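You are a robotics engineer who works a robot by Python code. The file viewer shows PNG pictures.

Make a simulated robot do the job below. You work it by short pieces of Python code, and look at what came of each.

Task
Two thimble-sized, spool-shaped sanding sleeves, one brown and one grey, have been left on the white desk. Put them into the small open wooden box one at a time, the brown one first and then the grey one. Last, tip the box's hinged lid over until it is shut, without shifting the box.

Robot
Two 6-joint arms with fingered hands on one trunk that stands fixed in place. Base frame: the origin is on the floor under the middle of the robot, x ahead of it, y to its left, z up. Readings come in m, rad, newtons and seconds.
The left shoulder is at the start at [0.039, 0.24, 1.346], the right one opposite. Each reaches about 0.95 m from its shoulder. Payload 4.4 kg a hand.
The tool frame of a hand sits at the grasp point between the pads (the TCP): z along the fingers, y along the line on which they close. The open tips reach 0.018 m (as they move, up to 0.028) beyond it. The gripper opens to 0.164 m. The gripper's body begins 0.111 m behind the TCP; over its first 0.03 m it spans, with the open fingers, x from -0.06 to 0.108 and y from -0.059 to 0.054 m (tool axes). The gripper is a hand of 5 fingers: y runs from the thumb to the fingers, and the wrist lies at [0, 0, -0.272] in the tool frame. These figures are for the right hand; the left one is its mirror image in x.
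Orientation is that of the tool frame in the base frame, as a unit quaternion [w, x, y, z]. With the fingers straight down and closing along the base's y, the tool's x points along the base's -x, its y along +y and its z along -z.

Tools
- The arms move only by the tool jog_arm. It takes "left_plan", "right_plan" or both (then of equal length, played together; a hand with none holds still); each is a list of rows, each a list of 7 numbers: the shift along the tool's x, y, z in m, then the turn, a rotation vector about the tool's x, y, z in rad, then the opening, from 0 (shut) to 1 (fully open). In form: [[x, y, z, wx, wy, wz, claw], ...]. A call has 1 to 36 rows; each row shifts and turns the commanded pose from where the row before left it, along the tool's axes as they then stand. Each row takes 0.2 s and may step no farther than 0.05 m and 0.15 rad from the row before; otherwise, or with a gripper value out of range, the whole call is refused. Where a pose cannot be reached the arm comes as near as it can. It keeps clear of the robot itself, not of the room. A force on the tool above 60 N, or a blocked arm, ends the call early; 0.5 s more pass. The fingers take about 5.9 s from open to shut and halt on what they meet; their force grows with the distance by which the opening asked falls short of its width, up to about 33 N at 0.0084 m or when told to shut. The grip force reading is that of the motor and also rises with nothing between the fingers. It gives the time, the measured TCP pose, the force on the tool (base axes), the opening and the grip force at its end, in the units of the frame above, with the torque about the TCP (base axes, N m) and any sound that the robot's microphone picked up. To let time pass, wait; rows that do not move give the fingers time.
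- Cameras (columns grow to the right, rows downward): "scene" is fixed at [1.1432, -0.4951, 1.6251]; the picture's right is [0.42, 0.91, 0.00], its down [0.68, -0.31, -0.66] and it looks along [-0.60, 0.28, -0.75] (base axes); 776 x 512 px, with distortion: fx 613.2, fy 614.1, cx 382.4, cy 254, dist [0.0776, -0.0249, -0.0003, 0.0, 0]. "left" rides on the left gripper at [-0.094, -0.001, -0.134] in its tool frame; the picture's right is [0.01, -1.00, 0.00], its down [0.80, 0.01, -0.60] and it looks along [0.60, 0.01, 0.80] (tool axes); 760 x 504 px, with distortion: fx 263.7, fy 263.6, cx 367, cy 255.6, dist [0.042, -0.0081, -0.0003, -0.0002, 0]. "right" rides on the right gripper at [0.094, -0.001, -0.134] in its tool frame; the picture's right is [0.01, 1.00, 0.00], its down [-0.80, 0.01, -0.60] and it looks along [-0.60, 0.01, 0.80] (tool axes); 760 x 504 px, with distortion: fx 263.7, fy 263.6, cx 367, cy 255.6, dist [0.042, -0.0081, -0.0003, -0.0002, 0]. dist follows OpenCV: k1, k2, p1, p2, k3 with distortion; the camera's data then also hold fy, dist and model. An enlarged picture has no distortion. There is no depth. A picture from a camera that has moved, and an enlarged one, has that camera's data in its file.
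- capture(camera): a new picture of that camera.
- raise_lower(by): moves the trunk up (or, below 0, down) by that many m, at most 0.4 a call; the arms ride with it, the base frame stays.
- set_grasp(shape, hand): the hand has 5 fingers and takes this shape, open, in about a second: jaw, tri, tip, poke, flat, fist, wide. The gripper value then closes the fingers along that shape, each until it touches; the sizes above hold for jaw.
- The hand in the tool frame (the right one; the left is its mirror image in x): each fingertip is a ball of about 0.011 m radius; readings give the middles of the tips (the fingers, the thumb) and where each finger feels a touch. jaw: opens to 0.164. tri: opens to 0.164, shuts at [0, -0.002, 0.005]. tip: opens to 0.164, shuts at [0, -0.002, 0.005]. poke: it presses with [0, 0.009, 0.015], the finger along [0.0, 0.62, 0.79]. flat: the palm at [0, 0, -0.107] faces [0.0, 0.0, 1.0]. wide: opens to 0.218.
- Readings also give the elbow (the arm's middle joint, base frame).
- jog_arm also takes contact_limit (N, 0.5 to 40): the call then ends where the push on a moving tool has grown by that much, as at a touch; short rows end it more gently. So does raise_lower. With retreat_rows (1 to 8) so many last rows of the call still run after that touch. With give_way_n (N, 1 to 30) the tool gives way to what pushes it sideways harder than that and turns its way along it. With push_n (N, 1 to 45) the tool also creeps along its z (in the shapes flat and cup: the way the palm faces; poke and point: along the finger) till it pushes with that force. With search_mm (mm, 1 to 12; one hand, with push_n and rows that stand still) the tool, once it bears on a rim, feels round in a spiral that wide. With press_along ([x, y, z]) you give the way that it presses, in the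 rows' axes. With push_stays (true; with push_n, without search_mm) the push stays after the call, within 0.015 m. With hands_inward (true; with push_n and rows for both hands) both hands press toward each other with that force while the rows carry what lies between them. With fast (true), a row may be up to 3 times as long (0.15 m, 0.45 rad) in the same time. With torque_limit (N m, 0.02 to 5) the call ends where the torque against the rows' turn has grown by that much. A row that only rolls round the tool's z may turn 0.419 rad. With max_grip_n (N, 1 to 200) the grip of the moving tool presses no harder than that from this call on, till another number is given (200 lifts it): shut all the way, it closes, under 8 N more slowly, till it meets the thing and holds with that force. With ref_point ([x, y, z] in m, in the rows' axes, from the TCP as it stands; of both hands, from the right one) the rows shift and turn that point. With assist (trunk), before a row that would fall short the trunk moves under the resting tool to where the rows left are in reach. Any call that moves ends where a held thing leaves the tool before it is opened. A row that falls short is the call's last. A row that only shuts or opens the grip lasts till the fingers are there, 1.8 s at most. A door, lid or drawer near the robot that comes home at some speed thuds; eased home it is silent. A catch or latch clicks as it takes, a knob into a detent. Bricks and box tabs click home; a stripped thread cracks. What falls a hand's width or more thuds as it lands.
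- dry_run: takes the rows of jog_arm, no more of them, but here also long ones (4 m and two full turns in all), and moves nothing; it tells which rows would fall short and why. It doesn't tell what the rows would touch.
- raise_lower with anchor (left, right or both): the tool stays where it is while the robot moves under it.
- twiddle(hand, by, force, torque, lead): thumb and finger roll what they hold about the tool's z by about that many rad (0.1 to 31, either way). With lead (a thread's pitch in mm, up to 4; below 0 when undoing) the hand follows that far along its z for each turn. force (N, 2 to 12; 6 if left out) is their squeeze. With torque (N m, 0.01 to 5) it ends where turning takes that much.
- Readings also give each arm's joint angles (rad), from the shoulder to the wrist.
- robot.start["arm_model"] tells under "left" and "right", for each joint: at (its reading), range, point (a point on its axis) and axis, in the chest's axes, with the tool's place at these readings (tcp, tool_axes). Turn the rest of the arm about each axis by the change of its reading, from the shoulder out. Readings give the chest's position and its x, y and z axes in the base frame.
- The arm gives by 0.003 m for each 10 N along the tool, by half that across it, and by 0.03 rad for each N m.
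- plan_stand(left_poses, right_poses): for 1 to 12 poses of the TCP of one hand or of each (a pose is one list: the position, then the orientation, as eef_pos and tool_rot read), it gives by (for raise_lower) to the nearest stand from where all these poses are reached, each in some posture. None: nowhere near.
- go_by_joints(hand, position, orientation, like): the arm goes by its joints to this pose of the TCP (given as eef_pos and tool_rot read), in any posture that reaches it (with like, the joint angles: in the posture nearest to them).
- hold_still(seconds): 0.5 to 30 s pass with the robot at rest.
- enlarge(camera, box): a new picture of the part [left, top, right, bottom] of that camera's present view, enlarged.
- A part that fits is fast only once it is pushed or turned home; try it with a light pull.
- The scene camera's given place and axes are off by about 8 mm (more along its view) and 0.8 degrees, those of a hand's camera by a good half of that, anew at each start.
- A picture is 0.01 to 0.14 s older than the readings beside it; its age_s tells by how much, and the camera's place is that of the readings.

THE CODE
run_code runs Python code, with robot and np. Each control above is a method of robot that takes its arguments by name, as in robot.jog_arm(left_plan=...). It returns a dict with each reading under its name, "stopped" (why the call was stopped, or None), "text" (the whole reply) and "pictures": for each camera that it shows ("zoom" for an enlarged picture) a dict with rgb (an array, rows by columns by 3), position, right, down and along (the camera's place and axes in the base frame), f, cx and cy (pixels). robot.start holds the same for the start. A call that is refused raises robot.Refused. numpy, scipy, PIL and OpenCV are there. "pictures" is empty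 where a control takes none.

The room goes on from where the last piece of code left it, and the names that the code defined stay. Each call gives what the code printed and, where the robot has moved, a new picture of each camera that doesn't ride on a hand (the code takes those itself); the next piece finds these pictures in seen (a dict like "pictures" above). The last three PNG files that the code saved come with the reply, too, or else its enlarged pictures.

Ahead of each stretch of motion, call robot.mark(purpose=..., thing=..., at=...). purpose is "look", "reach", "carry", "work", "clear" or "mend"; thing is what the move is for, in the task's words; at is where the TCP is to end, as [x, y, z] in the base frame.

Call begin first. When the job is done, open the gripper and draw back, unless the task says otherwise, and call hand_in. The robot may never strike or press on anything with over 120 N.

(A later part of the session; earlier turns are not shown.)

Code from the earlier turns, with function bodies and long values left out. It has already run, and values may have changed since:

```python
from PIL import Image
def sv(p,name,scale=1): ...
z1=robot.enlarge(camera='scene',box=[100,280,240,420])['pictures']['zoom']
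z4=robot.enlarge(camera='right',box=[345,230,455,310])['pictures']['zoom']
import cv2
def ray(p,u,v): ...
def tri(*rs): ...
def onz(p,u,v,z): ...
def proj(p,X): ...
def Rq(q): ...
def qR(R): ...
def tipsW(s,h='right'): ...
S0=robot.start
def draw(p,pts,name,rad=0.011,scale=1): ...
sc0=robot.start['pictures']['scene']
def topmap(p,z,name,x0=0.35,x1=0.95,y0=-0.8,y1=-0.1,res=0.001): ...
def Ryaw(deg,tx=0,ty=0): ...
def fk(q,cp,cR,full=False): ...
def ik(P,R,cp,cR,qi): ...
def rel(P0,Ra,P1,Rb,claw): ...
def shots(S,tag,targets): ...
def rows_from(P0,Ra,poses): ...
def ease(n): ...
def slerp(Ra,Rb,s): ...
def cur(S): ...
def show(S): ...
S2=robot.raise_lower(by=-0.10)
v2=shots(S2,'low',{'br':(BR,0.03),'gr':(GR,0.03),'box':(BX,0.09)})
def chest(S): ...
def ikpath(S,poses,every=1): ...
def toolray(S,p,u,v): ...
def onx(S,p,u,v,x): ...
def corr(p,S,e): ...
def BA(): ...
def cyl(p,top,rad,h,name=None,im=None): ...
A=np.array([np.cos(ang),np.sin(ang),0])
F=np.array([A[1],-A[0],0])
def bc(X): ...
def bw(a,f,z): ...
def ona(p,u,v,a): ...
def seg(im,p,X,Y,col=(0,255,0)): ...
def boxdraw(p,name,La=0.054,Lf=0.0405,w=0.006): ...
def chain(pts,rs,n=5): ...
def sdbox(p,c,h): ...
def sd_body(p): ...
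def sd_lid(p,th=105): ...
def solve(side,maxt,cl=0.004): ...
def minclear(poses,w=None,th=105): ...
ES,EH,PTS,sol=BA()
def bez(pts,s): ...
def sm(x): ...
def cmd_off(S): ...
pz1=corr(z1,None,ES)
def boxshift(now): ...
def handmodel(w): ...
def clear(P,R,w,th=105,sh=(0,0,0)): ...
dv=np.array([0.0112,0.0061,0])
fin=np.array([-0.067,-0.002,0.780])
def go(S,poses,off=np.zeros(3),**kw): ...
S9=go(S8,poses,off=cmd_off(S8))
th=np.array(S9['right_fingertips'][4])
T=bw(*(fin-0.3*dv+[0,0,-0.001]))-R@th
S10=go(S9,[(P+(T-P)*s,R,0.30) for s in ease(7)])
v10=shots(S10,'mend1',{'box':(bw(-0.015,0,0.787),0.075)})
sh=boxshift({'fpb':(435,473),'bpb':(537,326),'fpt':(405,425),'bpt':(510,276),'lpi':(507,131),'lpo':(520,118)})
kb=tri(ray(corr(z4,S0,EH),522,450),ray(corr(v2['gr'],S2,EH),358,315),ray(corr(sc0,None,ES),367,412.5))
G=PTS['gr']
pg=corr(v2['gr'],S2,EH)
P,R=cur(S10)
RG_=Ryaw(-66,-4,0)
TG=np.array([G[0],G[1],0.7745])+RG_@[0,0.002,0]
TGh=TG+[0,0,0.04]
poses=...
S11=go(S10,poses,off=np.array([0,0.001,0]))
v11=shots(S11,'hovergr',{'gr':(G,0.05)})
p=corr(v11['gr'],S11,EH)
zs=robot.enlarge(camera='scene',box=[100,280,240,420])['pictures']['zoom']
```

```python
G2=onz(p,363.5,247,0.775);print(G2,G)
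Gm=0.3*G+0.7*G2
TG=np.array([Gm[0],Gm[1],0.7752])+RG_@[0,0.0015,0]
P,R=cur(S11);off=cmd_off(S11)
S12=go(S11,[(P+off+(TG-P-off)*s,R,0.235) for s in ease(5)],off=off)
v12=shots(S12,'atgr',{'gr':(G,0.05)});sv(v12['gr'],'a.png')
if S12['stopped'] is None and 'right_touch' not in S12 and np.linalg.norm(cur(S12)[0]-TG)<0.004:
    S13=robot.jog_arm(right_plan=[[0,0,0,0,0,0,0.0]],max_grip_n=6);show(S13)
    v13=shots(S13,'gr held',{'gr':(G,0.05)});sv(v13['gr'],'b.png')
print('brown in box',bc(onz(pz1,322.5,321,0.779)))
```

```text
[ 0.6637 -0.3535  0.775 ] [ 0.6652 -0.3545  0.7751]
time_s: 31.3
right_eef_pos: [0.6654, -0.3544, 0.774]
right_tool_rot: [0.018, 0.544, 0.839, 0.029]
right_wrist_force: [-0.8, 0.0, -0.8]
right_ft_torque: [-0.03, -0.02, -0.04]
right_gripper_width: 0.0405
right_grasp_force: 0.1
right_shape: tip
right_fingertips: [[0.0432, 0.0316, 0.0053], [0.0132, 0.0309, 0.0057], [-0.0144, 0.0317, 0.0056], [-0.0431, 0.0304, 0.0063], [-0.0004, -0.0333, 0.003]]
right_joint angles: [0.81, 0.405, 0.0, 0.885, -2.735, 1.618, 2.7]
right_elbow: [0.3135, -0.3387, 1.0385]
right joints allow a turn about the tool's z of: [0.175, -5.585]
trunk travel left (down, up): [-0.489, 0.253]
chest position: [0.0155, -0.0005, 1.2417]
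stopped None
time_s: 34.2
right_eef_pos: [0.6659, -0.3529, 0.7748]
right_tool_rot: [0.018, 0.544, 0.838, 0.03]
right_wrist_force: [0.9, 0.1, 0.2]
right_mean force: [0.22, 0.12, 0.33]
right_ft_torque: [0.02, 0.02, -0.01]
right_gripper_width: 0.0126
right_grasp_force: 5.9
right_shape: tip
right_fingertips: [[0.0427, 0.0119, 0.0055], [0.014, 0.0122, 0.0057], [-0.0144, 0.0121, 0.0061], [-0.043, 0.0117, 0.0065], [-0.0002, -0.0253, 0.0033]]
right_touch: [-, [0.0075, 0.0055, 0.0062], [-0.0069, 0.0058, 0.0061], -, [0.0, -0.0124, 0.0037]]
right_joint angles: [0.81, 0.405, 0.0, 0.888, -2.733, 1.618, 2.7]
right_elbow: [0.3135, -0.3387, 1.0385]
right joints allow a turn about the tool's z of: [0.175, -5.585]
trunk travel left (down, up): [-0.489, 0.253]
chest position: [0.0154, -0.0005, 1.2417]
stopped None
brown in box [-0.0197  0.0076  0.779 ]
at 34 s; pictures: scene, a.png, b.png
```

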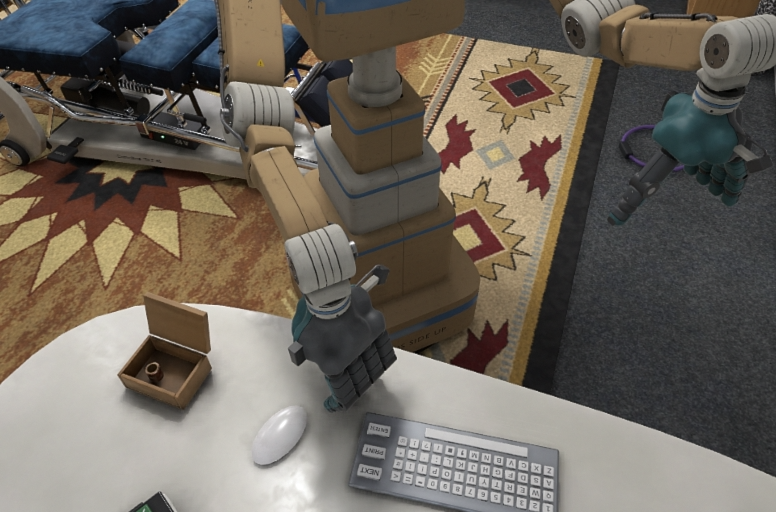

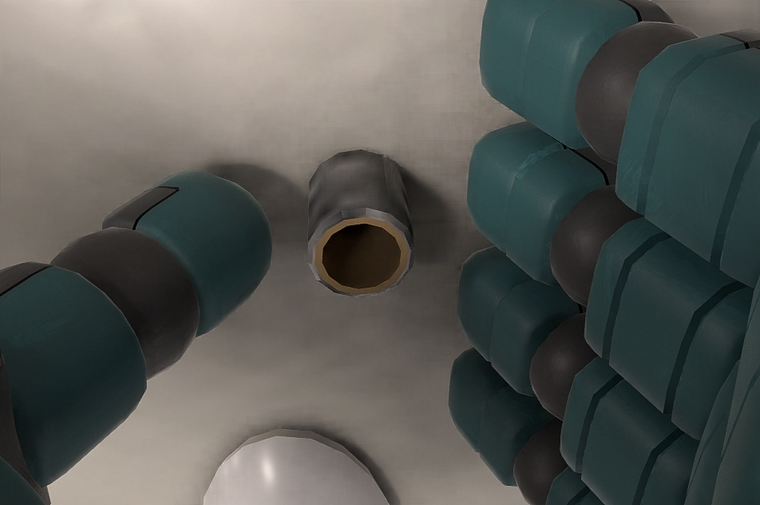

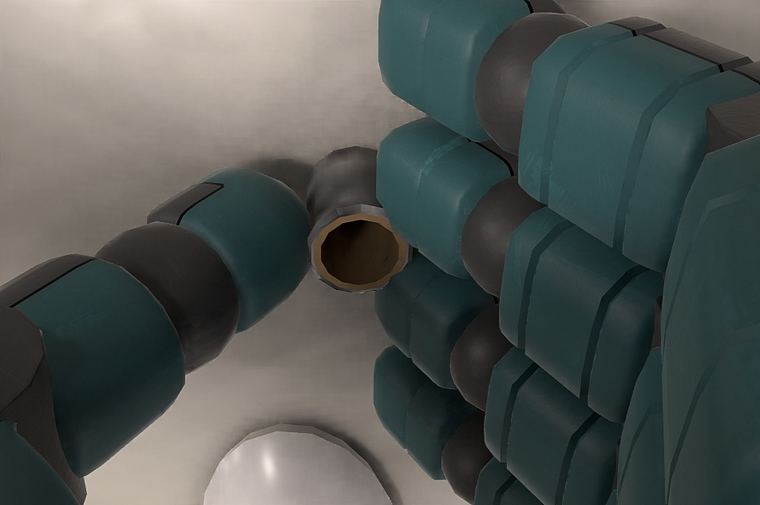

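```python
for yw in(-66,-76):
  for tx,ty in((-5,0),(-7,-3),(-8,-5)):
    for a,f in((0.015,0.004),(0.015,0.010)):
        Rr=Ryaw(yw,tx,ty)
        for z in np.arange(0.80,0.83,0.001):
            b=min(clear(bw(a,f,z),Rr,w,sh=sh)[0].min() for w in(0.008,0.02,0.036));l=min(clear(bw(a,f,z),Rr,w,sh=sh)[1].min() for w in(0.008,0.036))
            if b>=0.0045: print(yw,tx,ty,a,f,round(z,3),round(l,3));break
P,R=cur(S13);RB=Ryaw(-70,-7,-3);T1=bw(0.015,0.008,0.826)
poses=[(bez([P,P+[0,0,0.10],bw(0.15,0.04,0.85),bw(0.015,0.015,0.855),T1],s),slerp(R,RB,s),0.0) for s in ease(18)]
for p_ in poses: print(p_[0],bc(p_[0]),[round(c.min(),3) for c in clear(p_[0],p_[1],0.013,sh=sh)])
print(robot.dry_run(right_plan=rows_from(P,R,poses))['text'])
```

```text
-66 -5 0 0.015 0.004 0.814 -0.003
-66 -5 0 0.015 0.01 0.813 0.003
-66 -7 -3 0.015 0.004 0.815 -0.003
-66 -7 -3 0.015 0.01 0.815 0.003
-66 -8 -5 0.015 0.004 0.816 -0.002
-66 -8 -5 0.015 0.01 0.816 0.003
-76 -5 0 0.015 0.004 0.814 0.002
-76 -5 0 0.015 0.01 0.814 0.008
-76 -7 -3 0.015 0.004 0.815 0.002
-76 -7 -3 0.015 0.01 0.815 0.008
-76 -8 -5 0.015 0.004 0.817 0.003
-76 -8 -5 0.015 0.01 0.817 0.009
[ 0.6659 -0.353   0.7783] [ 0.2713 -0.0813  0.7783] [np.float64(0.002), np.float64(0.147)]
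[ 0.6659 -0.3541  0.7877] [ 0.2705 -0.0805  0.7877] [np.float64(0.011), np.float64(0.145)]
[ 0.6657 -0.3581  0.8006] [ 0.2675 -0.0778  0.8006] [np.float64(0.024), np.float64(0.141)]
[ 0.665  -0.3672  0.8145] [ 0.2606 -0.0718  0.8145] [np.float64(0.038), np.float64(0.132)]
[ 0.6631 -0.3827  0.8275] [ 0.2484 -0.0621  0.8275] [np.float64(0.051), np.float64(0.119)]
[ 0.6592 -0.4048  0.838 ] [ 0.2301 -0.0491  0.838 ] [np.float64(0.061), np.float64(0.101)]
[ 0.6524 -0.4323  0.8453] [ 0.206  -0.0342  0.8453] [np.float64(0.068), np.float64(0.078)]
[ 0.6424 -0.4632  0.8496] [ 0.1772 -0.0193  0.8496] [np.float64(0.073), np.float64(0.054)]
[ 0.6292 -0.4946  0.8513] [ 0.1457 -0.0062  0.8513] [np.float64(0.074), np.float64(0.034)]
[ 0.6137 -0.5241  0.8508] [0.114  0.0039 0.8508] [np.float64(0.054), np.float64(0.028)]
[ 0.5971 -0.5493  0.8488] [0.0844 0.0102 0.8488] [np.float64(0.04), np.float64(0.032)]
[ 0.5811 -0.569   0.8458] [0.0593 0.013  0.8458] [np.float64(0.036), np.float64(0.034)]
[ 0.5675 -0.5828  0.8421] [0.0399 0.0133 0.8421] [np.float64(0.035), np.float64(0.022)]
[ 0.5573 -0.5912  0.8378] [0.0267 0.012  0.8378] [np.float64(0.029), np.float64(0.014)]
[ 0.5508 -0.5953  0.8336] [0.0192 0.0104 0.8336] [np.float64(0.024), np.float64(0.011)]
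[ 0.5475 -0.5966  0.8297] [0.0159 0.0091 0.8297] [np.float64(0.02), np.float64(0.009)]
[ 0.5463 -0.5967  0.827 ] [0.0151 0.0083 0.827 ] [np.float64(0.017), np.float64(0.007)]
[ 0.5461 -0.5965  0.826 ] [0.015 0.008 0.826] [np.float64(0.016), np.float64(0.007)]
every row is in reach
right fingertips at the last pose, as now bent (base frame): [[0.543, -0.552, 0.819], [0.553, -0.579, 0.821], [0.562, -0.606, 0.822], [0.572, -0.633, 0.824], [0.523, -0.605, 0.82]]
at 34 s; pictures: scene
```

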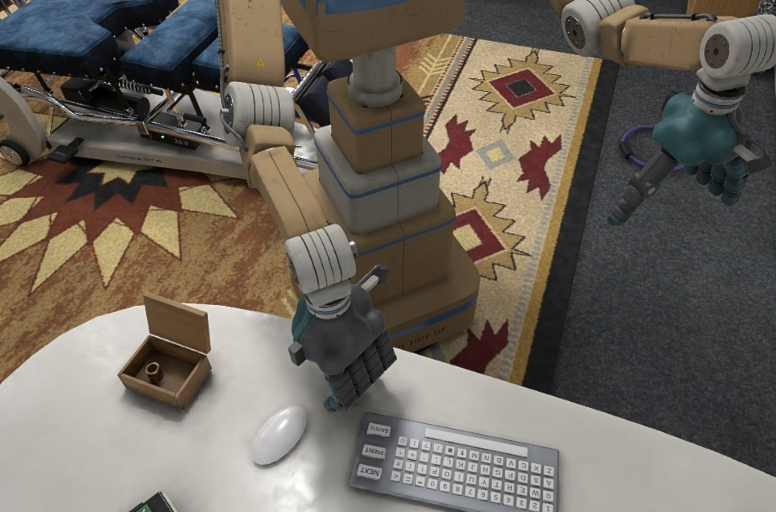

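```python
RB=Ryaw(-78,-5,0.5);T1=bw(0.015,0.012,0.8148);off=cmd_off(S13);print(off)
poses=[(bez([P+off,P+[0,0,0.10],bw(0.15,0.04,0.85),bw(0.013,0.018,0.855),T1],s),slerp(R,RB,s),0.0) for s in ease(19)]
print([[round(float(c.min()),3) for c in clear(p_[0],p_[1],0.013,sh=sh)] for p_ in poses[10:]],[c.min() for c in clear(T1,RB,0.035,sh=sh)])
robot.mark(purpose='carry',thing='grey sanding sleeve',at=T1.tolist())
S14=go(S13,poses,off=off)
print(bc(cur(S14)[0]),[bc(t) for t in tipsW(S14)],cmd_off(S14))
v14=shots(S14,'atbox2',{'box':(bw(0,0,0.787),0.075)})
boxdraw(corr(v14['box'],S14,EH),'a.png')
zs2=robot.enlarge(camera='scene',box=[100,280,240,420])['pictures']['zoom'];sv(zs2,'b.png')
```

```text
[0.0002 0.0001 0.0003]
[[0.046, 0.029], [0.035, 0.032], [0.033, 0.033], [0.027, 0.025], [0.022, 0.02], [0.016, 0.016], [0.011, 0.014], [0.008, 0.013], [0.007, 0.013]] [np.float64(0.00730348528565403), np.float64(0.01689040711148184)]
time_s: 38.4
right_eef_pos: [0.5475, -0.5996, 0.8145]
right_tool_rot: [0.025, 0.629, 0.776, 0.037]
right_wrist_force: [0.8, -0.5, -0.2]
right_ft_torque: [-0.01, 0.01, 0.0]
right_gripper_width: 0.0121
right_grasp_force: 6.1
right_shape: tip
right_fingertips: [[0.0427, 0.0119, 0.0055], [0.014, 0.0122, 0.0057], [-0.0144, 0.0121, 0.0061], [-0.043, 0.0117, 0.0065], [-0.0002, -0.0253, 0.0033]]
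right_touch: [-, [0.0085, 0.0057, 0.0059], [-0.007, 0.0046, 0.0065], -, [-0.0004, -0.0126, 0.0032]]
right_joint angles: [0.522, 0.894, 0.0, 1.042, -2.29, 1.614, 2.683]
right_elbow: [0.2062, -0.5022, 1.066]
right joints allow a turn about the tool's z of: [0.349, -5.585]
trunk travel left (down, up): [-0.489, 0.253]
chest position: [0.0145, -0.0015, 1.2418]
stopped None
[0.0138 0.0112 0.8145] [array([ 0.0473, -0.0182,  0.8104]), array([0.0321, 0.0062, 0.81  ]), array([0.0167, 0.0301, 0.8094]), array([0.001 , 0.0539, 0.8087]), array([-0.0072, -0.0021,  0.809 ])] [0.0004 0.0003 0.0003]
at 38 s; pictures: scene, a.png, b.png
```

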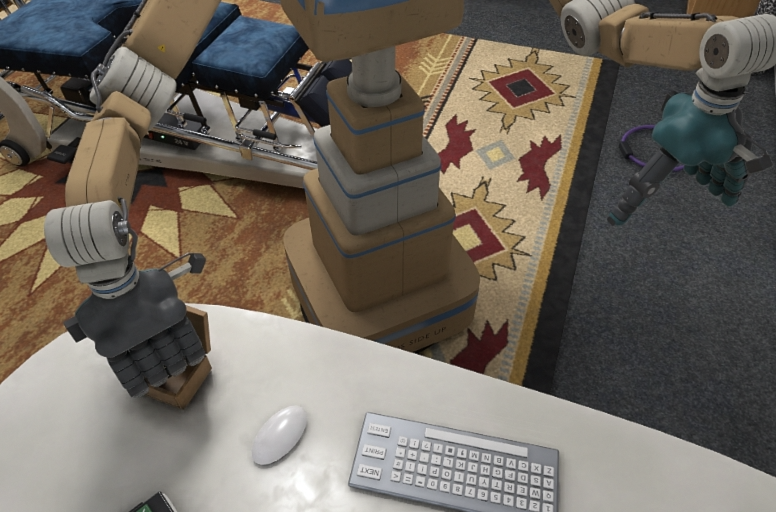

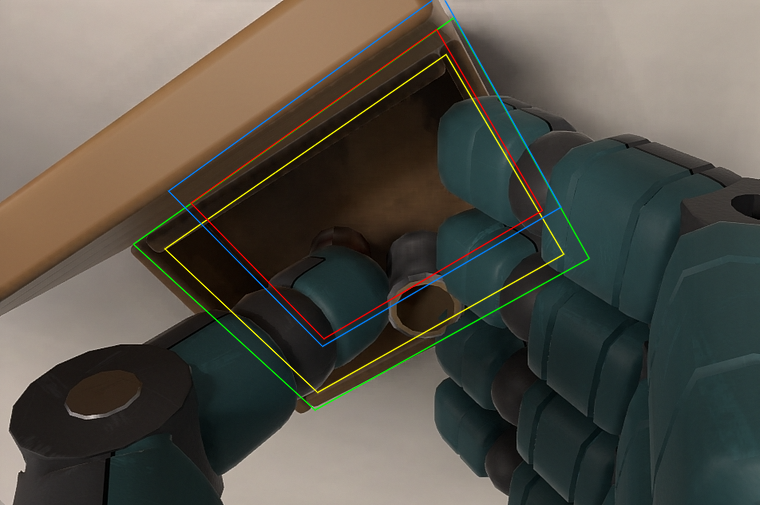

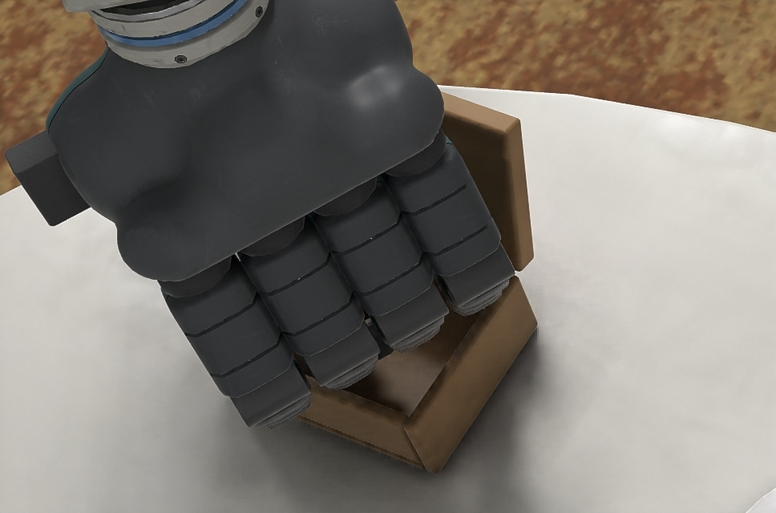

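```python
robot.mark(purpose='clear',thing='grey sanding sleeve',at=T1.tolist())
S15=robot.jog_arm(right_plan=[[0,0,0,0,0,0,0.17]]);show(S15)
v15=shots(S15,'rel2',{'box':(bw(0,0,0.787),0.075)})
sv(v15['box'],'a.png')
zs2=robot.enlarge(camera='scene',box=[100,280,240,420])['pictures']['zoom'];sv(zs2,'b.png')
```

```text
time_s: 39.8
right_eef_pos: [0.5476, -0.5997, 0.8148]
right_tool_rot: [0.025, 0.629, 0.776, 0.037]
right_wrist_force: [0.5, 0.7, 0.4]
right_mean force: [0.03, -0.07, 0.05]
right_ft_torque: [0.01, 0.01, 0.01]
right_gripper_width: 0.0278
right_grasp_force: 0.0
right_shape: tip
right_fingertips: [[0.0427, 0.0251, 0.0066], [0.0142, 0.0257, 0.0069], [-0.0139, 0.0247, 0.0069], [-0.0428, 0.0253, 0.0082], [0.0005, -0.0288, 0.0028]]
right_joint angles: [0.522, 0.894, 0.0, 1.042, -2.29, 1.614, 2.681]
right_elbow: [0.2062, -0.5022, 1.066]
right joints allow a turn about the tool's z of: [0.349, -5.585]
trunk travel left (down, up): [-0.489, 0.253]
chest position: [0.0144, -0.0015, 1.2418]
stopped None
at 40 s; pictures: scene, a.png, b.png
```

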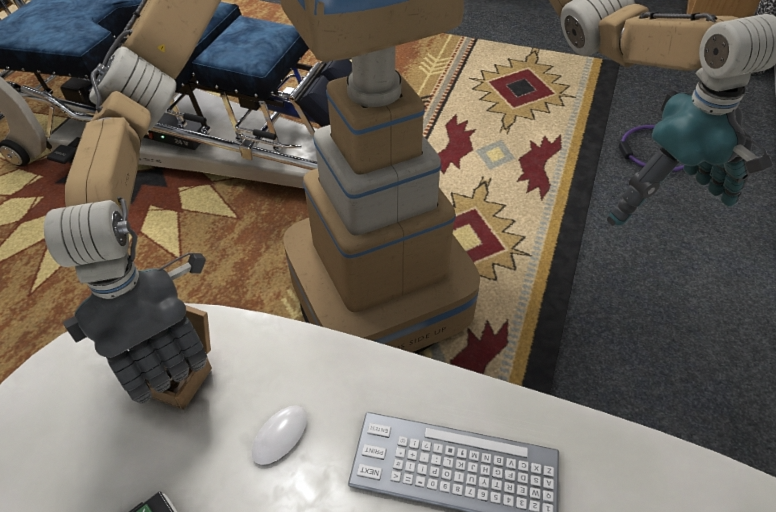

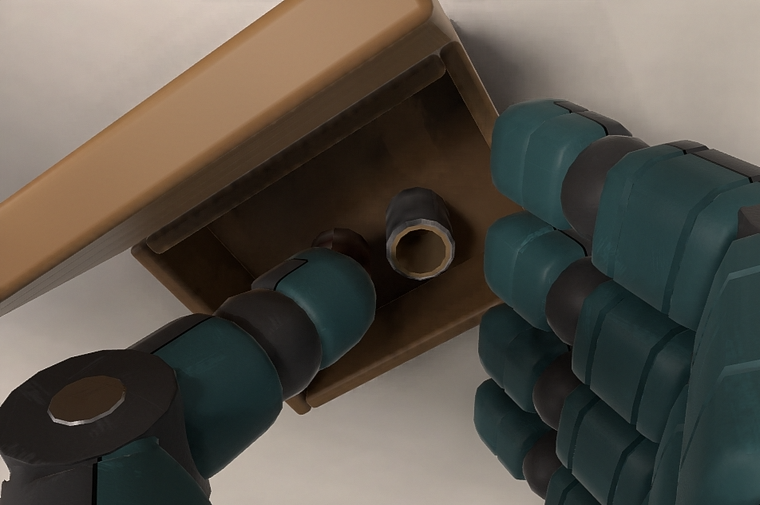

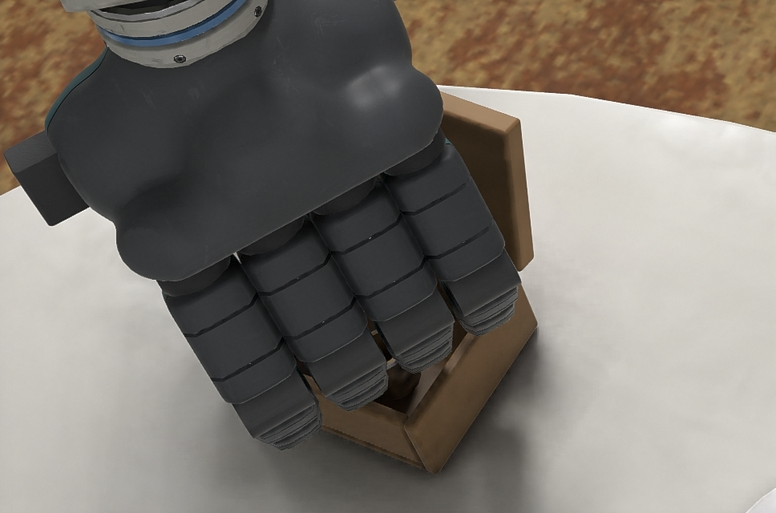

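```python
print('grey in box',bc(onz(corr(v15['box'],S15,EH),421,251,0.779)))
P,R=cur(S15);off=cmd_off(S15)
RL=Ryaw(-76,-35,0);CL=0.36;THL=np.array([0,-0.0445,0.003])
def arc(th,u=0.070,n=0.024):
    t=np.radians(th);return bw(-0.002,-0.0405+u*np.cos(t)-n*np.sin(t),0.789+u*np.sin(t)+n*np.cos(t))-RL@THL
Ts=bw(-0.002,-0.099,0.848)-RL@THL
poses=[(bez([P+off,P+[0,0,0.10],bw(0.022,-0.01,0.945),Ts+[0,0,0.085]-0.008*F,Ts+[0,0,0.045]-0.004*F,Ts],s),slerp(R,RL,sm((s-0.05)/0.65)),0.17 if s<0.05 else CL) for s in ease(18)]
for p_ in poses: print(bc(p_[0]),bc(p_[0]+p_[1]@THL),[round(float(min(clear(p_[0],p_[1],w,sh=sh)[k].min() for w in(0.03,0.059))),3) for k in(0,1)],round(float(clear(p_[0],p_[1],0.059,sh=sh)[1].min()),3))
arcp=[(arc(118-46*s),RL,CL) for s in ease(12)]
for th in range(105,-1,-15):
    print(th,'fingers vs swept lid',round(min(clear(arc(th),RL,0.059,t2,sh)[1][:60].min() for t2 in range(0,th+1,3)),3),'thumb',clear(arc(th),RL,0.059,th,sh)[1][60::4].round(3),'body',round(clear(arc(th),RL,0.059,th,sh)[0].min(),3))
ikpath(S15,poses+arcp,3);print(robot.dry_run(right_plan=rows_from(P,R,poses+arcp))['text'])
```

```text
grey in box [0.0106 0.0122 0.779 ]
[0.0142 0.0113 0.8192] [-0.0229 -0.0125  0.8122] [0.012, 0.014] 0.014
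[0.0142 0.0111 0.8311] [-0.0228 -0.0127  0.8242] [0.023, 0.017] 0.017
[0.0145 0.01   0.8482] [-0.0226 -0.0138  0.8412] [0.04, 0.021] 0.021
[0.0151 0.0074 0.8678] [-0.0219 -0.0163  0.86  ] [0.057, 0.024] 0.024
[0.0162 0.0023 0.8874] [-0.0205 -0.0211  0.8778] [0.073, 0.024] 0.024
[ 0.0177 -0.0059  0.9052] [-0.0185 -0.0287  0.8927] [0.088, 0.024] 0.024
[ 0.0196 -0.0171  0.9197] [-0.0157 -0.039   0.9035] [0.098, 0.025] 0.025
[ 0.0216 -0.0305  0.9299] [-0.0124 -0.0513  0.9098] [0.105, 0.026] 0.026
[ 0.0234 -0.0448  0.9353] [-0.0089 -0.0643  0.9116] [0.108, 0.027] 0.027
[ 0.025  -0.0581  0.9358] [-0.0058 -0.0765  0.9094] [0.109, 0.027] 0.027
[ 0.0263 -0.069   0.9317] [-0.0037 -0.0868  0.9039] [0.108, 0.025] 0.025
[ 0.0271 -0.0766  0.9239] [-0.0028 -0.0943  0.896 ] [0.104, 0.022] 0.022
[ 0.0276 -0.0808  0.9138] [-0.0023 -0.0985  0.8858] [0.097, 0.018] 0.018
[ 0.0278 -0.0824  0.9027] [-0.0021 -0.1001  0.8747] [0.088, 0.013] 0.015
[ 0.0279 -0.0825  0.8922] [-0.002  -0.1002  0.8642] [0.08, 0.009] 0.014
[ 0.0279 -0.082   0.8836] [-0.002  -0.0997  0.8556] [0.073, 0.008] 0.015
[ 0.0279 -0.0815  0.878 ] [-0.002  -0.0992  0.85  ] [0.069, 0.005] 0.014
[ 0.0279 -0.0813  0.876 ] [-0.002 -0.099  0.848] [0.067, 0.003] 0.012
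105 fingers vs swept lid 0.01 thumb [-0.001  0.007  0.018  0.043] body 0.058
90 fingers vs swept lid 0.021 thumb [-0.001  0.009  0.022  0.048] body 0.058
75 fingers vs swept lid 0.026 thumb [-0.002  0.009  0.026  0.052] body 0.057
60 fingers vs swept lid 0.03 thumb [-0.002  0.009  0.028  0.056] body 0.056
45 fingers vs swept lid 0.035 thumb [-0.003  0.009  0.029  0.06 ] body 0.054
30 fingers vs swept lid 0.04 thumb [-0.003  0.007  0.028  0.062] body 0.045
15 fingers vs swept lid 0.044 thumb [-0.004  0.006  0.025  0.061] body 0.027
0 fingers vs swept lid 0.047 thumb [-0.004  0.003  0.02   0.056] body 0.008
1 [ 0.548 -0.599  0.819] [ 0.53  0.9   0.    1.04 -2.29  1.63  2.68] 0.0
4 [ 0.546 -0.596  0.868] [ 0.52  0.97  0.    1.15 -2.21  1.7   2.75] 0.0
7 [ 0.532 -0.575  0.92 ] [ 0.3   1.18  0.    1.47 -1.9   1.5   2.92] 0.0
10 [ 0.507 -0.542  0.936] [-0.15  1.52  0.    1.76 -1.56  0.85  3.  ] 0.0037
13 [ 0.493 -0.524  0.914] [-0.26  1.54  0.    1.82 -1.56  0.7   3.  ] 0.0091
16 [ 0.492 -0.523  0.884] [-0.22  1.39  0.    1.8  -1.7   0.78  3.  ] 0.0074
19 [ 0.496 -0.528  0.868] [-0.18  1.32  0.    1.78 -1.77  0.82  3.  ] 0.0028
22 [ 0.504 -0.535  0.878] [-0.16  1.33  0.    1.76 -1.75  0.83  3.  ] 0.0
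25 [ 0.517 -0.549  0.887] [-0.1   1.32  0.    1.7  -1.72  0.88  2.95] 0.0
28 [ 0.53  -0.562  0.891] [-0.04  1.29  0.    1.63 -1.71  0.92  2.89] 0.0
30 [ 0.533 -0.565  0.891] [-0.03  1.28  0.    1.61 -1.71  0.94  2.88] 0.0
right hand would fall short: row 12 (row 12: joint 6 at its end (1 is at the shoulder); short by 0.012 m and 0.017 rad; another posture of the arm reaches the last pose; with assist the robot looks for a place from which the rows are in reach)
right fingertips at the last pose, as now bent (base frame): [[0.547, -0.517, 0.9], [0.554, -0.545, 0.899], [0.561, -0.572, 0.899], [0.568, -0.601, 0.899], [0.512, -0.57, 0.872]]
at 40 s; pictures: scene
```

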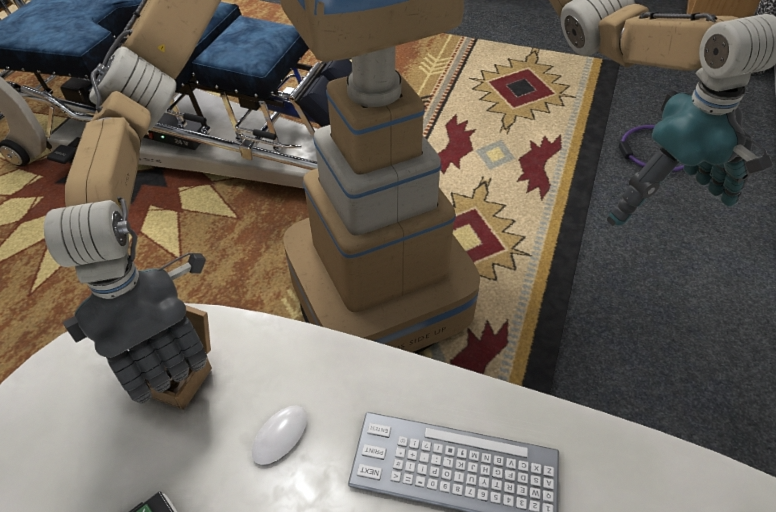

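```python
RL=Ryaw(-58,-33,-7)
Ts=bw(-0.002,-0.100,0.848)-RL@THL
poses=[(bez([P+off,P+[0,0,0.10],bw(0.022,-0.01,0.945),Ts+[0,0,0.085]-0.008*F,Ts+[0,0,0.045]-0.004*F,Ts],s),slerp(R,RL,sm((s-0.15)/0.7)),0.17 if s<0.05 else CL) for s in ease(18)]
cl=np.array([[clear(p_[0],p_[1],0.059,sh=sh)[k].min() for k in(0,1)] for p_ in poses]);print(cl.T.round(3))
arcp=[(arc(118-46*s),RL,CL) for s in ease(12)]
fs=[]
for th in range(105,-1,-15):
    fs.append(min(clear(arc(th),RL,0.059,t2,sh)[1][:60].min() for t2 in range(0,th+1,3)))
    print(th,'fingers vs swept lid',round(fs[-1],3),'thumb',clear(arc(th),RL,0.059,th,sh)[1][60::4].round(3),'body',round(clear(arc(th),RL,0.059,th,sh)[0].min(),3))
ikpath(S15,poses+arcp,4);d=robot.dry_run(right_plan=rows_from(P,R,poses+arcp))['text'];print(d)
if 'every row' in d and cl[:,1].min()>0.01 and min(fs)>0.008:
    robot.mark(purpose='reach',thing="box's hinged lid",at=Ts.tolist())
    S16=go(S15,poses,off=off)
    print([bc(t) for t in tipsW(S16)],cmd_off(S16))
    v16=shots(S16,'behind',{'box':(bw(0,-0.05,0.83),0.075)});sv(v16['box'],'a.png')
    zs2=robot.enlarge(camera='scene',box=[100,280,240,420])['pictures']['zoom'];sv(zs2,'b.png')
```

```text
[[0.013 0.025 0.04  0.058 0.076 0.092 0.103 0.111 0.114 0.114 0.111 0.105
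  0.097 0.089 0.08  0.074 0.069 0.068]
 [0.014 0.017 0.021 0.024 0.024 0.026 0.029 0.031 0.033 0.032 0.028 0.023
  0.019 0.015 0.014 0.015 0.016 0.015]]
105 fingers vs swept lid 0.013 thumb [-0.001  0.003  0.01   0.039] body 0.058
90 fingers vs swept lid 0.02 thumb [-0.002  0.005  0.014  0.043] body 0.058
75 fingers vs swept lid 0.025 thumb [-0.002  0.005  0.018  0.048] body 0.057
60 fingers vs swept lid 0.03 thumb [-0.003  0.006  0.021  0.052] body 0.056
45 fingers vs swept lid 0.034 thumb [-0.003  0.006  0.024  0.056] body 0.054
30 fingers vs swept lid 0.039 thumb [-0.003  0.006  0.025  0.059] body 0.045
15 fingers vs swept lid 0.043 thumb [-0.004  0.005  0.024  0.061] body 0.027
0 fingers vs swept lid 0.044 thumb [-0.004  0.004  0.022  0.058] body 0.008
1 [ 0.548 -0.599  0.819] [ 0.53  0.9   0.    1.04 -2.29  1.63  2.68] 0.0
5 [ 0.543 -0.591  0.887] [ 0.54  0.98  0.    1.19 -2.2   1.75  2.77] 0.0
9 [ 0.512 -0.547  0.935] [ 0.18  1.28  0.    1.64 -1.79  1.41  2.88] 0.0
13 [ 0.488 -0.512  0.913] [-0.23  1.52  0.    1.84 -1.57  0.77  2.73] 0.0
17 [ 0.487 -0.511  0.877] [-0.19  1.36  0.    1.81 -1.69  0.84  2.71] 0.0
21 [ 0.496 -0.52   0.873] [-0.15  1.32  0.    1.76 -1.7   0.88  2.66] 0.0
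25 [ 0.513 -0.537  0.886] [-0.08  1.31  0.    1.68 -1.66  0.94  2.6 ] 0.0
29 [ 0.528 -0.552  0.89 ] [-0.01  1.28  0.    1.6  -1.65  0.99  2.54] 0.0
30 [ 0.528 -0.553  0.89 ] [-0.01  1.27  0.    1.6  -1.66  1.    2.54] 0.0
every row is in reach
right fingertips at the last pose, as now bent (base frame): [[0.529, -0.502, 0.892], [0.543, -0.527, 0.896], [0.557, -0.551, 0.899], [0.571, -0.576, 0.902], [0.51, -0.565, 0.871]]
time_s: 43.8
right_eef_pos: [0.4891, -0.5095, 0.8748]
right_tool_rot: [0.189, 0.466, 0.836, 0.221]
right_wrist_force: [0.0, -0.4, -0.8]
right_ft_torque: [0.01, -0.01, 0.01]
right_gripper_width: 0.0581
right_grasp_force: 0.0
right_shape: tip
right_fingertips: [[0.0432, 0.0408, 0.0073], [0.0143, 0.0409, 0.0071], [-0.0141, 0.0416, 0.0073], [-0.0436, 0.0407, 0.0073], [-0.0005, -0.0439, 0.0032]]
right_joint angles: [-0.183, 1.337, 0.0, 1.806, -1.709, 0.85, 2.705]
right_elbow: [0.0195, -0.589, 1.153]
right joints allow a turn about the tool's z of: [0.175, -5.585]
trunk travel left (down, up): [-0.489, 0.253]
chest position: [0.0134, -0.0039, 1.2423]
stopped None
[array([ 0.0838, -0.1275,  0.8862]), array([ 0.0764, -0.0998,  0.8896]), array([ 0.0699, -0.0723,  0.893 ]), array([ 0.0617, -0.0441,  0.8957]), array([ 0.0009, -0.0996,  0.8483])] [-0.0014 -0.0011 -0.0002]
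at 44 s; pictures: scene, a.png, b.png
```

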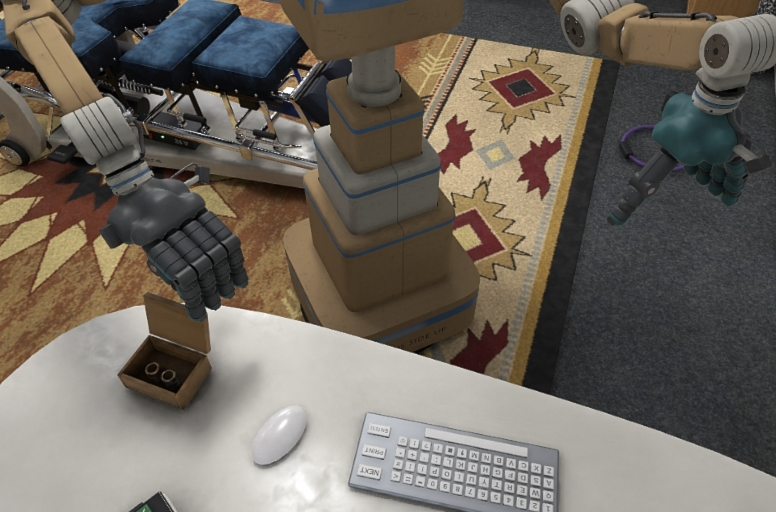

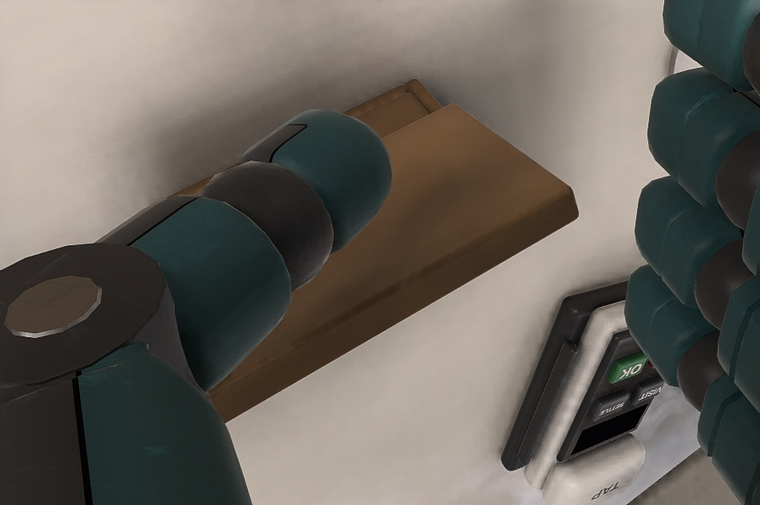

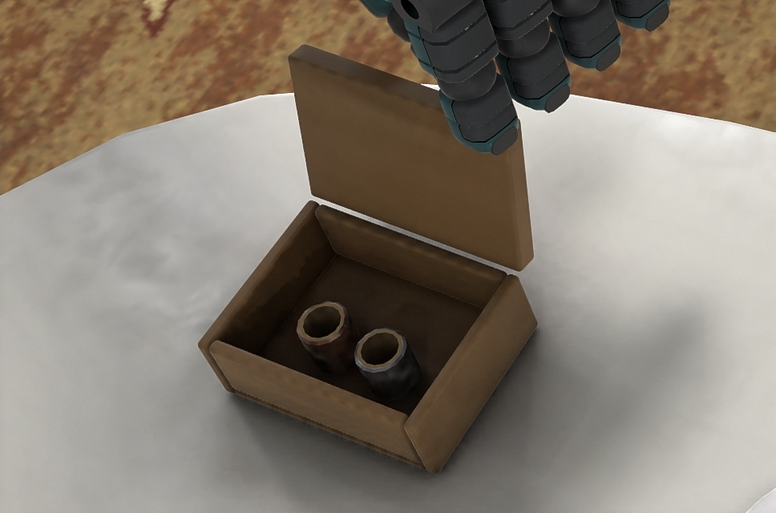

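```python
robot.mark(purpose='work',thing="box's hinged lid",at=arc(72).tolist())
off=cmd_off(S16)
def boxmoved(znew,zref=zs2):
    g=lambda z:cv2.cvtColor(np.asarray(z['rgb']).astype('uint8'),cv2.COLOR_RGB2HSV)[...,1]
    out=[]
    for (u,v) in((437,462),(212,368)):
        t=g(zref)[v-20:v+20,u-20:u+20];m=cv2.matchTemplate(g(znew)[v-45:v+45,u-45:u+45],t,cv2.TM_CCOEFF_NORMED)
        _,mx,_,loc=cv2.minMaxLoc(m);out.append((loc[0]-25,loc[1]-25,round(mx,2)))
    print('box px shift',out);return max(max(abs(o[0]),abs(o[1])) for o in out)
S17=go(S16,[(arc(116-19*s),RL,CL) for s in np.arange(1,5)/4],off=off)
z17=robot.enlarge(camera='scene',box=[100,280,240,420])['pictures']['zoom'];sv(z17,'a.png')
if boxmoved(z17)<=3 and S17['stopped'] is None:
    S18=go(S17,[(arc(97-24*s),RL,CL) for s in np.arange(1,8)/7],off=cmd_off(S17))
    z18=robot.enlarge(camera='scene',box=[100,280,240,420])['pictures']['zoom'];sv(z18,'b.png');boxmoved(z18)
    v18=shots(S18,'tipped',{'box':(bw(0,-0.01,0.80),0.075)});sv(v18['box'],'c.png')
```

```text
time_s: 45.1
right_eef_pos: [0.5062, -0.5293, 0.8808]
right_tool_rot: [0.191, 0.464, 0.838, 0.216]
right_wrist_force: [0.8, -0.4, -0.3]
right_ft_torque: [0.0, 0.03, 0.01]
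right_gripper_width: 0.0581
right_grasp_force: 0.1
right_shape: tip
right_fingertips: [[0.0432, 0.0408, 0.0073], [0.0143, 0.0409, 0.0071], [-0.0141, 0.0416, 0.0073], [-0.0436, 0.0407, 0.0073], [-0.0005, -0.0439, 0.0032]]
right_joint angles: [-0.106, 1.309, 0.0, 1.721, -1.689, 0.913, 2.635]
right_elbow: [0.0338, -0.5851, 1.1418]
right joints allow a turn about the tool's z of: [0.349, -5.585]
trunk travel left (down, up): [-0.489, 0.253]
chest position: [0.0137, -0.0041, 1.2423]
stopped None
box px shift [(0, 0, 1.0), (0, 0, 1.0)]
time_s: 46.7
right_eef_pos: [0.5272, -0.5514, 0.8888]
right_tool_rot: [0.189, 0.464, 0.837, 0.221]
right_wrist_force: [0.2, -0.3, 0.1]
right_ft_torque: [0.0, 0.0, 0.01]
right_gripper_width: 0.0581
right_grasp_force: 0.0
right_shape: tip
right_fingertips: [[0.0432, 0.0408, 0.0073], [0.0143, 0.0409, 0.0071], [-0.0141, 0.0416, 0.0073], [-0.0436, 0.0407, 0.0073], [-0.0005, -0.0439, 0.0032]]
right_joint angles: [-0.012, 1.272, 0.0, 1.6, -1.655, 0.984, 2.539]
right_elbow: [0.0522, -0.5786, 1.1306]
right joints allow a turn about the tool's z of: [0.349, -5.411]
trunk travel left (down, up): [-0.489, 0.253]
chest position: [0.0132, -0.0033, 1.2419]
stopped None
box px shift [(0, 0, 1.0), (0, 0, 1.0)]
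at 47 s; pictures: scene, a.png, b.png, c.png
```

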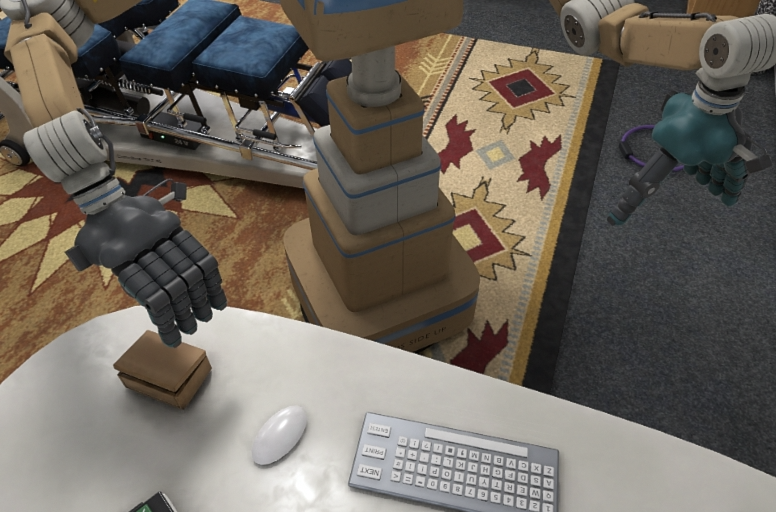

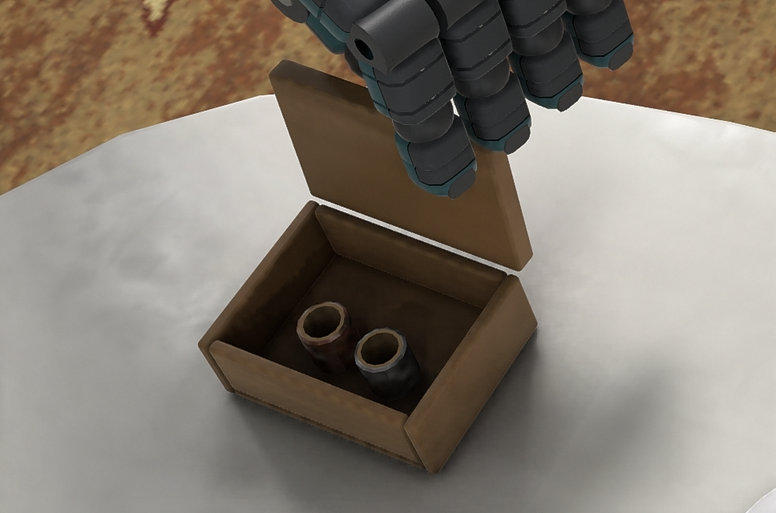

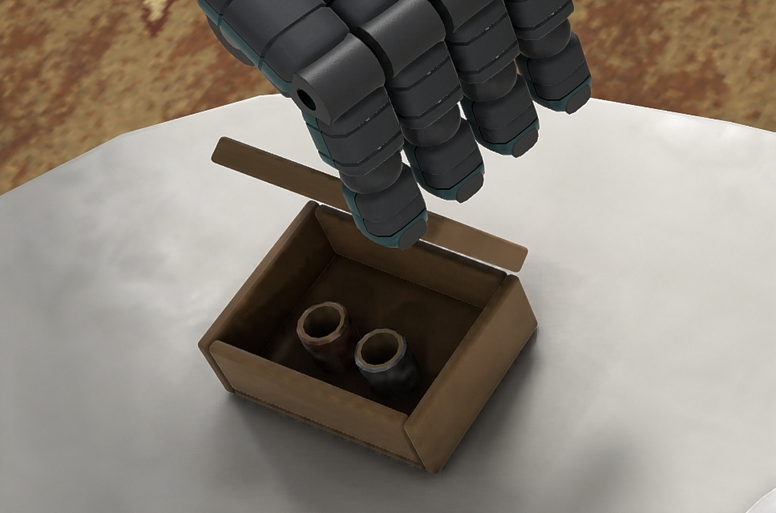

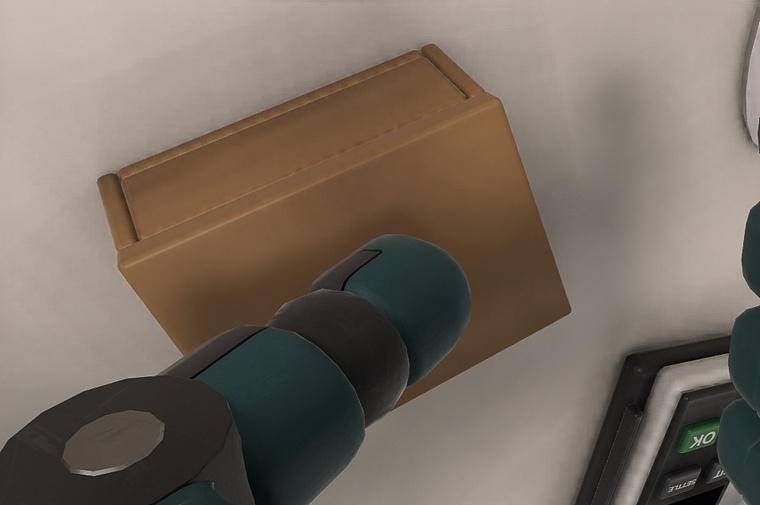

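```python
S19=robot.hold_still(seconds=1.0);show(S19)
z19=robot.enlarge(camera='scene',box=[100,280,240,420])['pictures']['zoom'];sv(z19,'a.png');boxmoved(z19)
z20=robot.enlarge(camera='scene',box=[105,328,225,412])['pictures']['zoom'];sv(z20,'b.png')
```

```text
time_s: 48.1
right_eef_pos: [0.5272, -0.5512, 0.8891]
right_tool_rot: [0.19, 0.465, 0.836, 0.221]
right_wrist_force: [-0.6, 0.1, 0.1]
right_mean force: [0.22, -0.02, 0.09]
right_ft_torque: [-0.01, 0.0, 0.0]
right_gripper_width: 0.0581
right_grasp_force: 0.1
right_shape: tip
right_fingertips: [[0.0432, 0.0408, 0.0073], [0.0143, 0.0409, 0.0071], [-0.0141, 0.0416, 0.0073], [-0.0436, 0.0407, 0.0073], [-0.0005, -0.0439, 0.0032]]
right_joint angles: [-0.014, 1.272, 0.0, 1.604, -1.656, 0.983, 2.543]
right_elbow: [0.0494, -0.5813, 1.1311]
trunk travel left (down, up): [-0.489, 0.253]
chest position: [0.013, -0.0032, 1.2419]
stopped None
box px shift [(0, 0, 1.0), (0, 0, 0.99)]
at 48 s; pictures: scene, a.png, b.png
```

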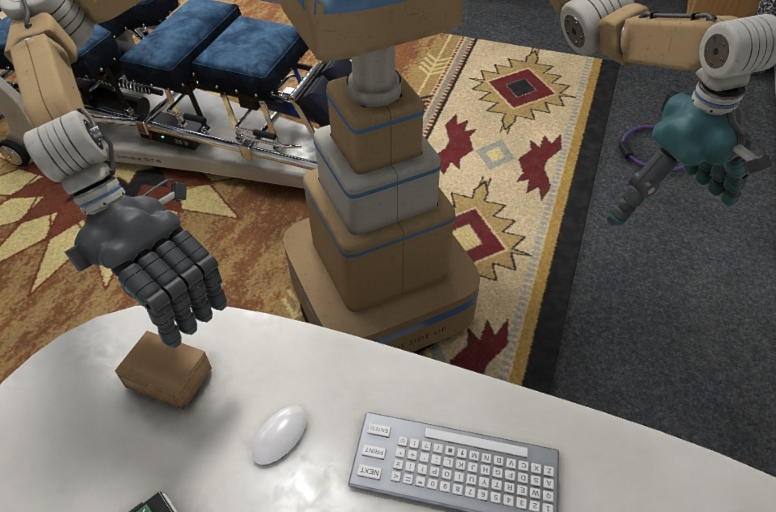

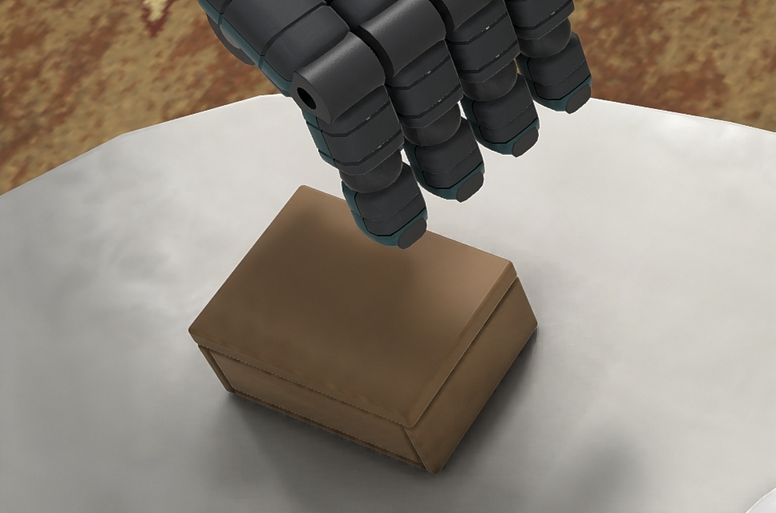

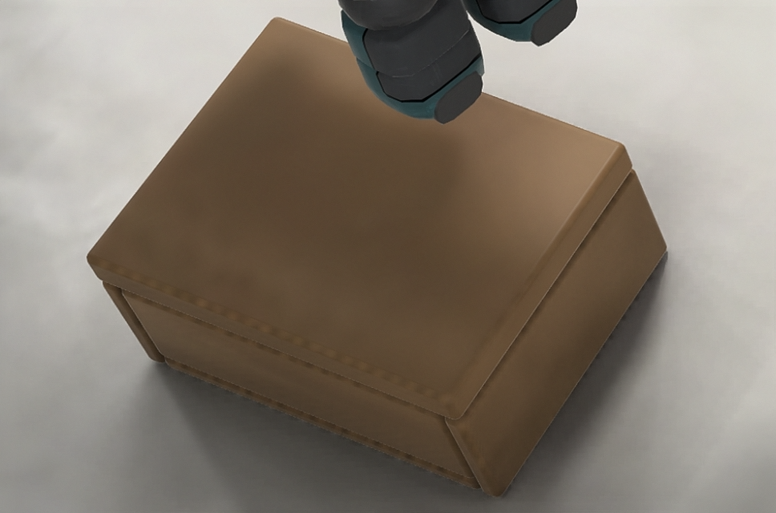

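```python
P,R=cur(S19);T=np.array([0.45,-0.51,1.01]);RE=Ryaw(-45,-22,-8)
robot.mark(purpose='clear',thing='wooden box',at=T.tolist())
S20=go(S19,[(P+(T-P)*s,slerp(R,RE,s),1.0) for s in ease(16)])
z21=robot.enlarge(camera='scene',box=[100,280,240,420])['pictures']['zoom'];sv(z21,'a.png');boxmoved(z21)
sc=robot.capture(camera='scene')['pictures']['scene']
Image.fromarray((sc['rgb']/2+sc0['rgb']/2).astype('uint8')).save('b.png')
```

```text
right hand would fall short: row 11, 12, 13, 14, 15 (row 11: the arm can't take that pose from this posture; short by 0.003 m and 0.0 rad; the last pose is in reach with the trunk moved by 0.05 m; with assist the robot looks for a place from which the rows are in reach)
right fingertips at the last pose, as now bent (base frame): [[0.449, -0.45, 1.013], [0.469, -0.471, 1.017], [0.488, -0.491, 1.021], [0.508, -0.512, 1.025], [0.423, -0.54, 0.991]]
Traceback (most recent call last):
  File "code35", line 4, in <module>
    S20=go(S19,[(P+(T-P)*s,slerp(R,RE,s),1.0) for s in ease(16)])
  File "code23", line 6, in go
    print(d['text']);raise RuntimeError('not in reach')
                     ^^^^^^^^^^^^^^^^^^^^^^^^^^^^^^^^^^
RuntimeError: not in reach
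at 48 s; pictures: scene
```

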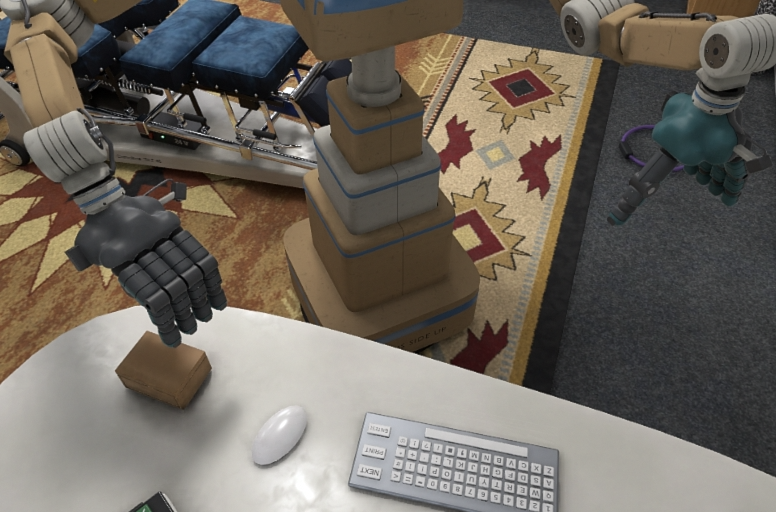

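```python
for T in ([0.49,-0.51,0.99],[0.50,-0.52,0.975],[0.48,-0.51,0.96]):
    T=np.array(T);poses=[(P+(T-P)*s,R,1.0) for s in ease(16)]
    d=robot.dry_run(right_plan=rows_from(P,R,poses))['text'];print(T,d[:120])
    if 'every row' in d: break
ikpath(S19,poses,5)
robot.mark(purpose='clear',thing='wooden box',at=T.tolist())
S20=go(S19,poses)
z21=robot.enlarge(camera='scene',box=[100,280,240,420])['pictures']['zoom'];sv(z21,'a.png');boxmoved(z21)
sc=robot.capture(camera='scene')['pictures']['scene']
Image.fromarray((sc['rgb']/2+sc0['rgb']/2).astype('uint8')).save('b.png')
```

```text
[ 0.49 -0.51  0.99] right hand would fall short: row 14 (row 14: the arm can't take that pose from this posture; short by 0.006 m and 0.0 ra
[ 0.5   -0.52   0.975] every row is in reach
right fingertips at the last pose, as now bent (base frame): [[0.511, -0.462, 0.987], [0.525, -0.4
1 [ 0.527 -0.551  0.89 ] [-0.01  1.27  0.    1.6  -1.66  0.99  2.55] 0.0
6 [ 0.519 -0.541  0.916] [-0.06  1.38  0.    1.68 -1.59  0.94  2.61] 0.0
11 [ 0.506 -0.527  0.955] [-0.17  1.59  0.    1.77 -1.43  0.81  2.67] 0.0
16 [ 0.5   -0.52   0.975] [-0.3   1.8   0.    1.81 -1.23  0.64  2.64] 0.0
time_s: 52.4
right_eef_pos: [0.501, -0.5196, 0.9754]
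right_tool_rot: [0.19, 0.465, 0.836, 0.221]
right_wrist_force: [0.4, 0.1, -0.3]
right_ft_torque: [-0.01, -0.03, 0.02]
right_gripper_width: 0.1639
right_grasp_force: 0.0
right_shape: tip
right_fingertips: [[0.0439, 0.0935, 0.0059], [0.0143, 0.093, 0.006], [-0.0139, 0.0933, 0.0062], [-0.0433, 0.0927, 0.0058], [0.0002, -0.0963, 0.0038]]
right_joint angles: [-0.297, 1.796, 0.0, 1.817, -1.243, 0.634, 2.641]
right_elbow: [0.0448, -0.5886, 1.309]
right joints allow a turn about the tool's z of: [0.349, -5.585]
trunk travel left (down, up): [-0.489, 0.253]
chest position: [0.0128, -0.003, 1.2419]
stopped None
box px shift [(0, 0, 1.0), (0, 0, 0.99)]
at 52 s; pictures: scene, a.png, b.png
```

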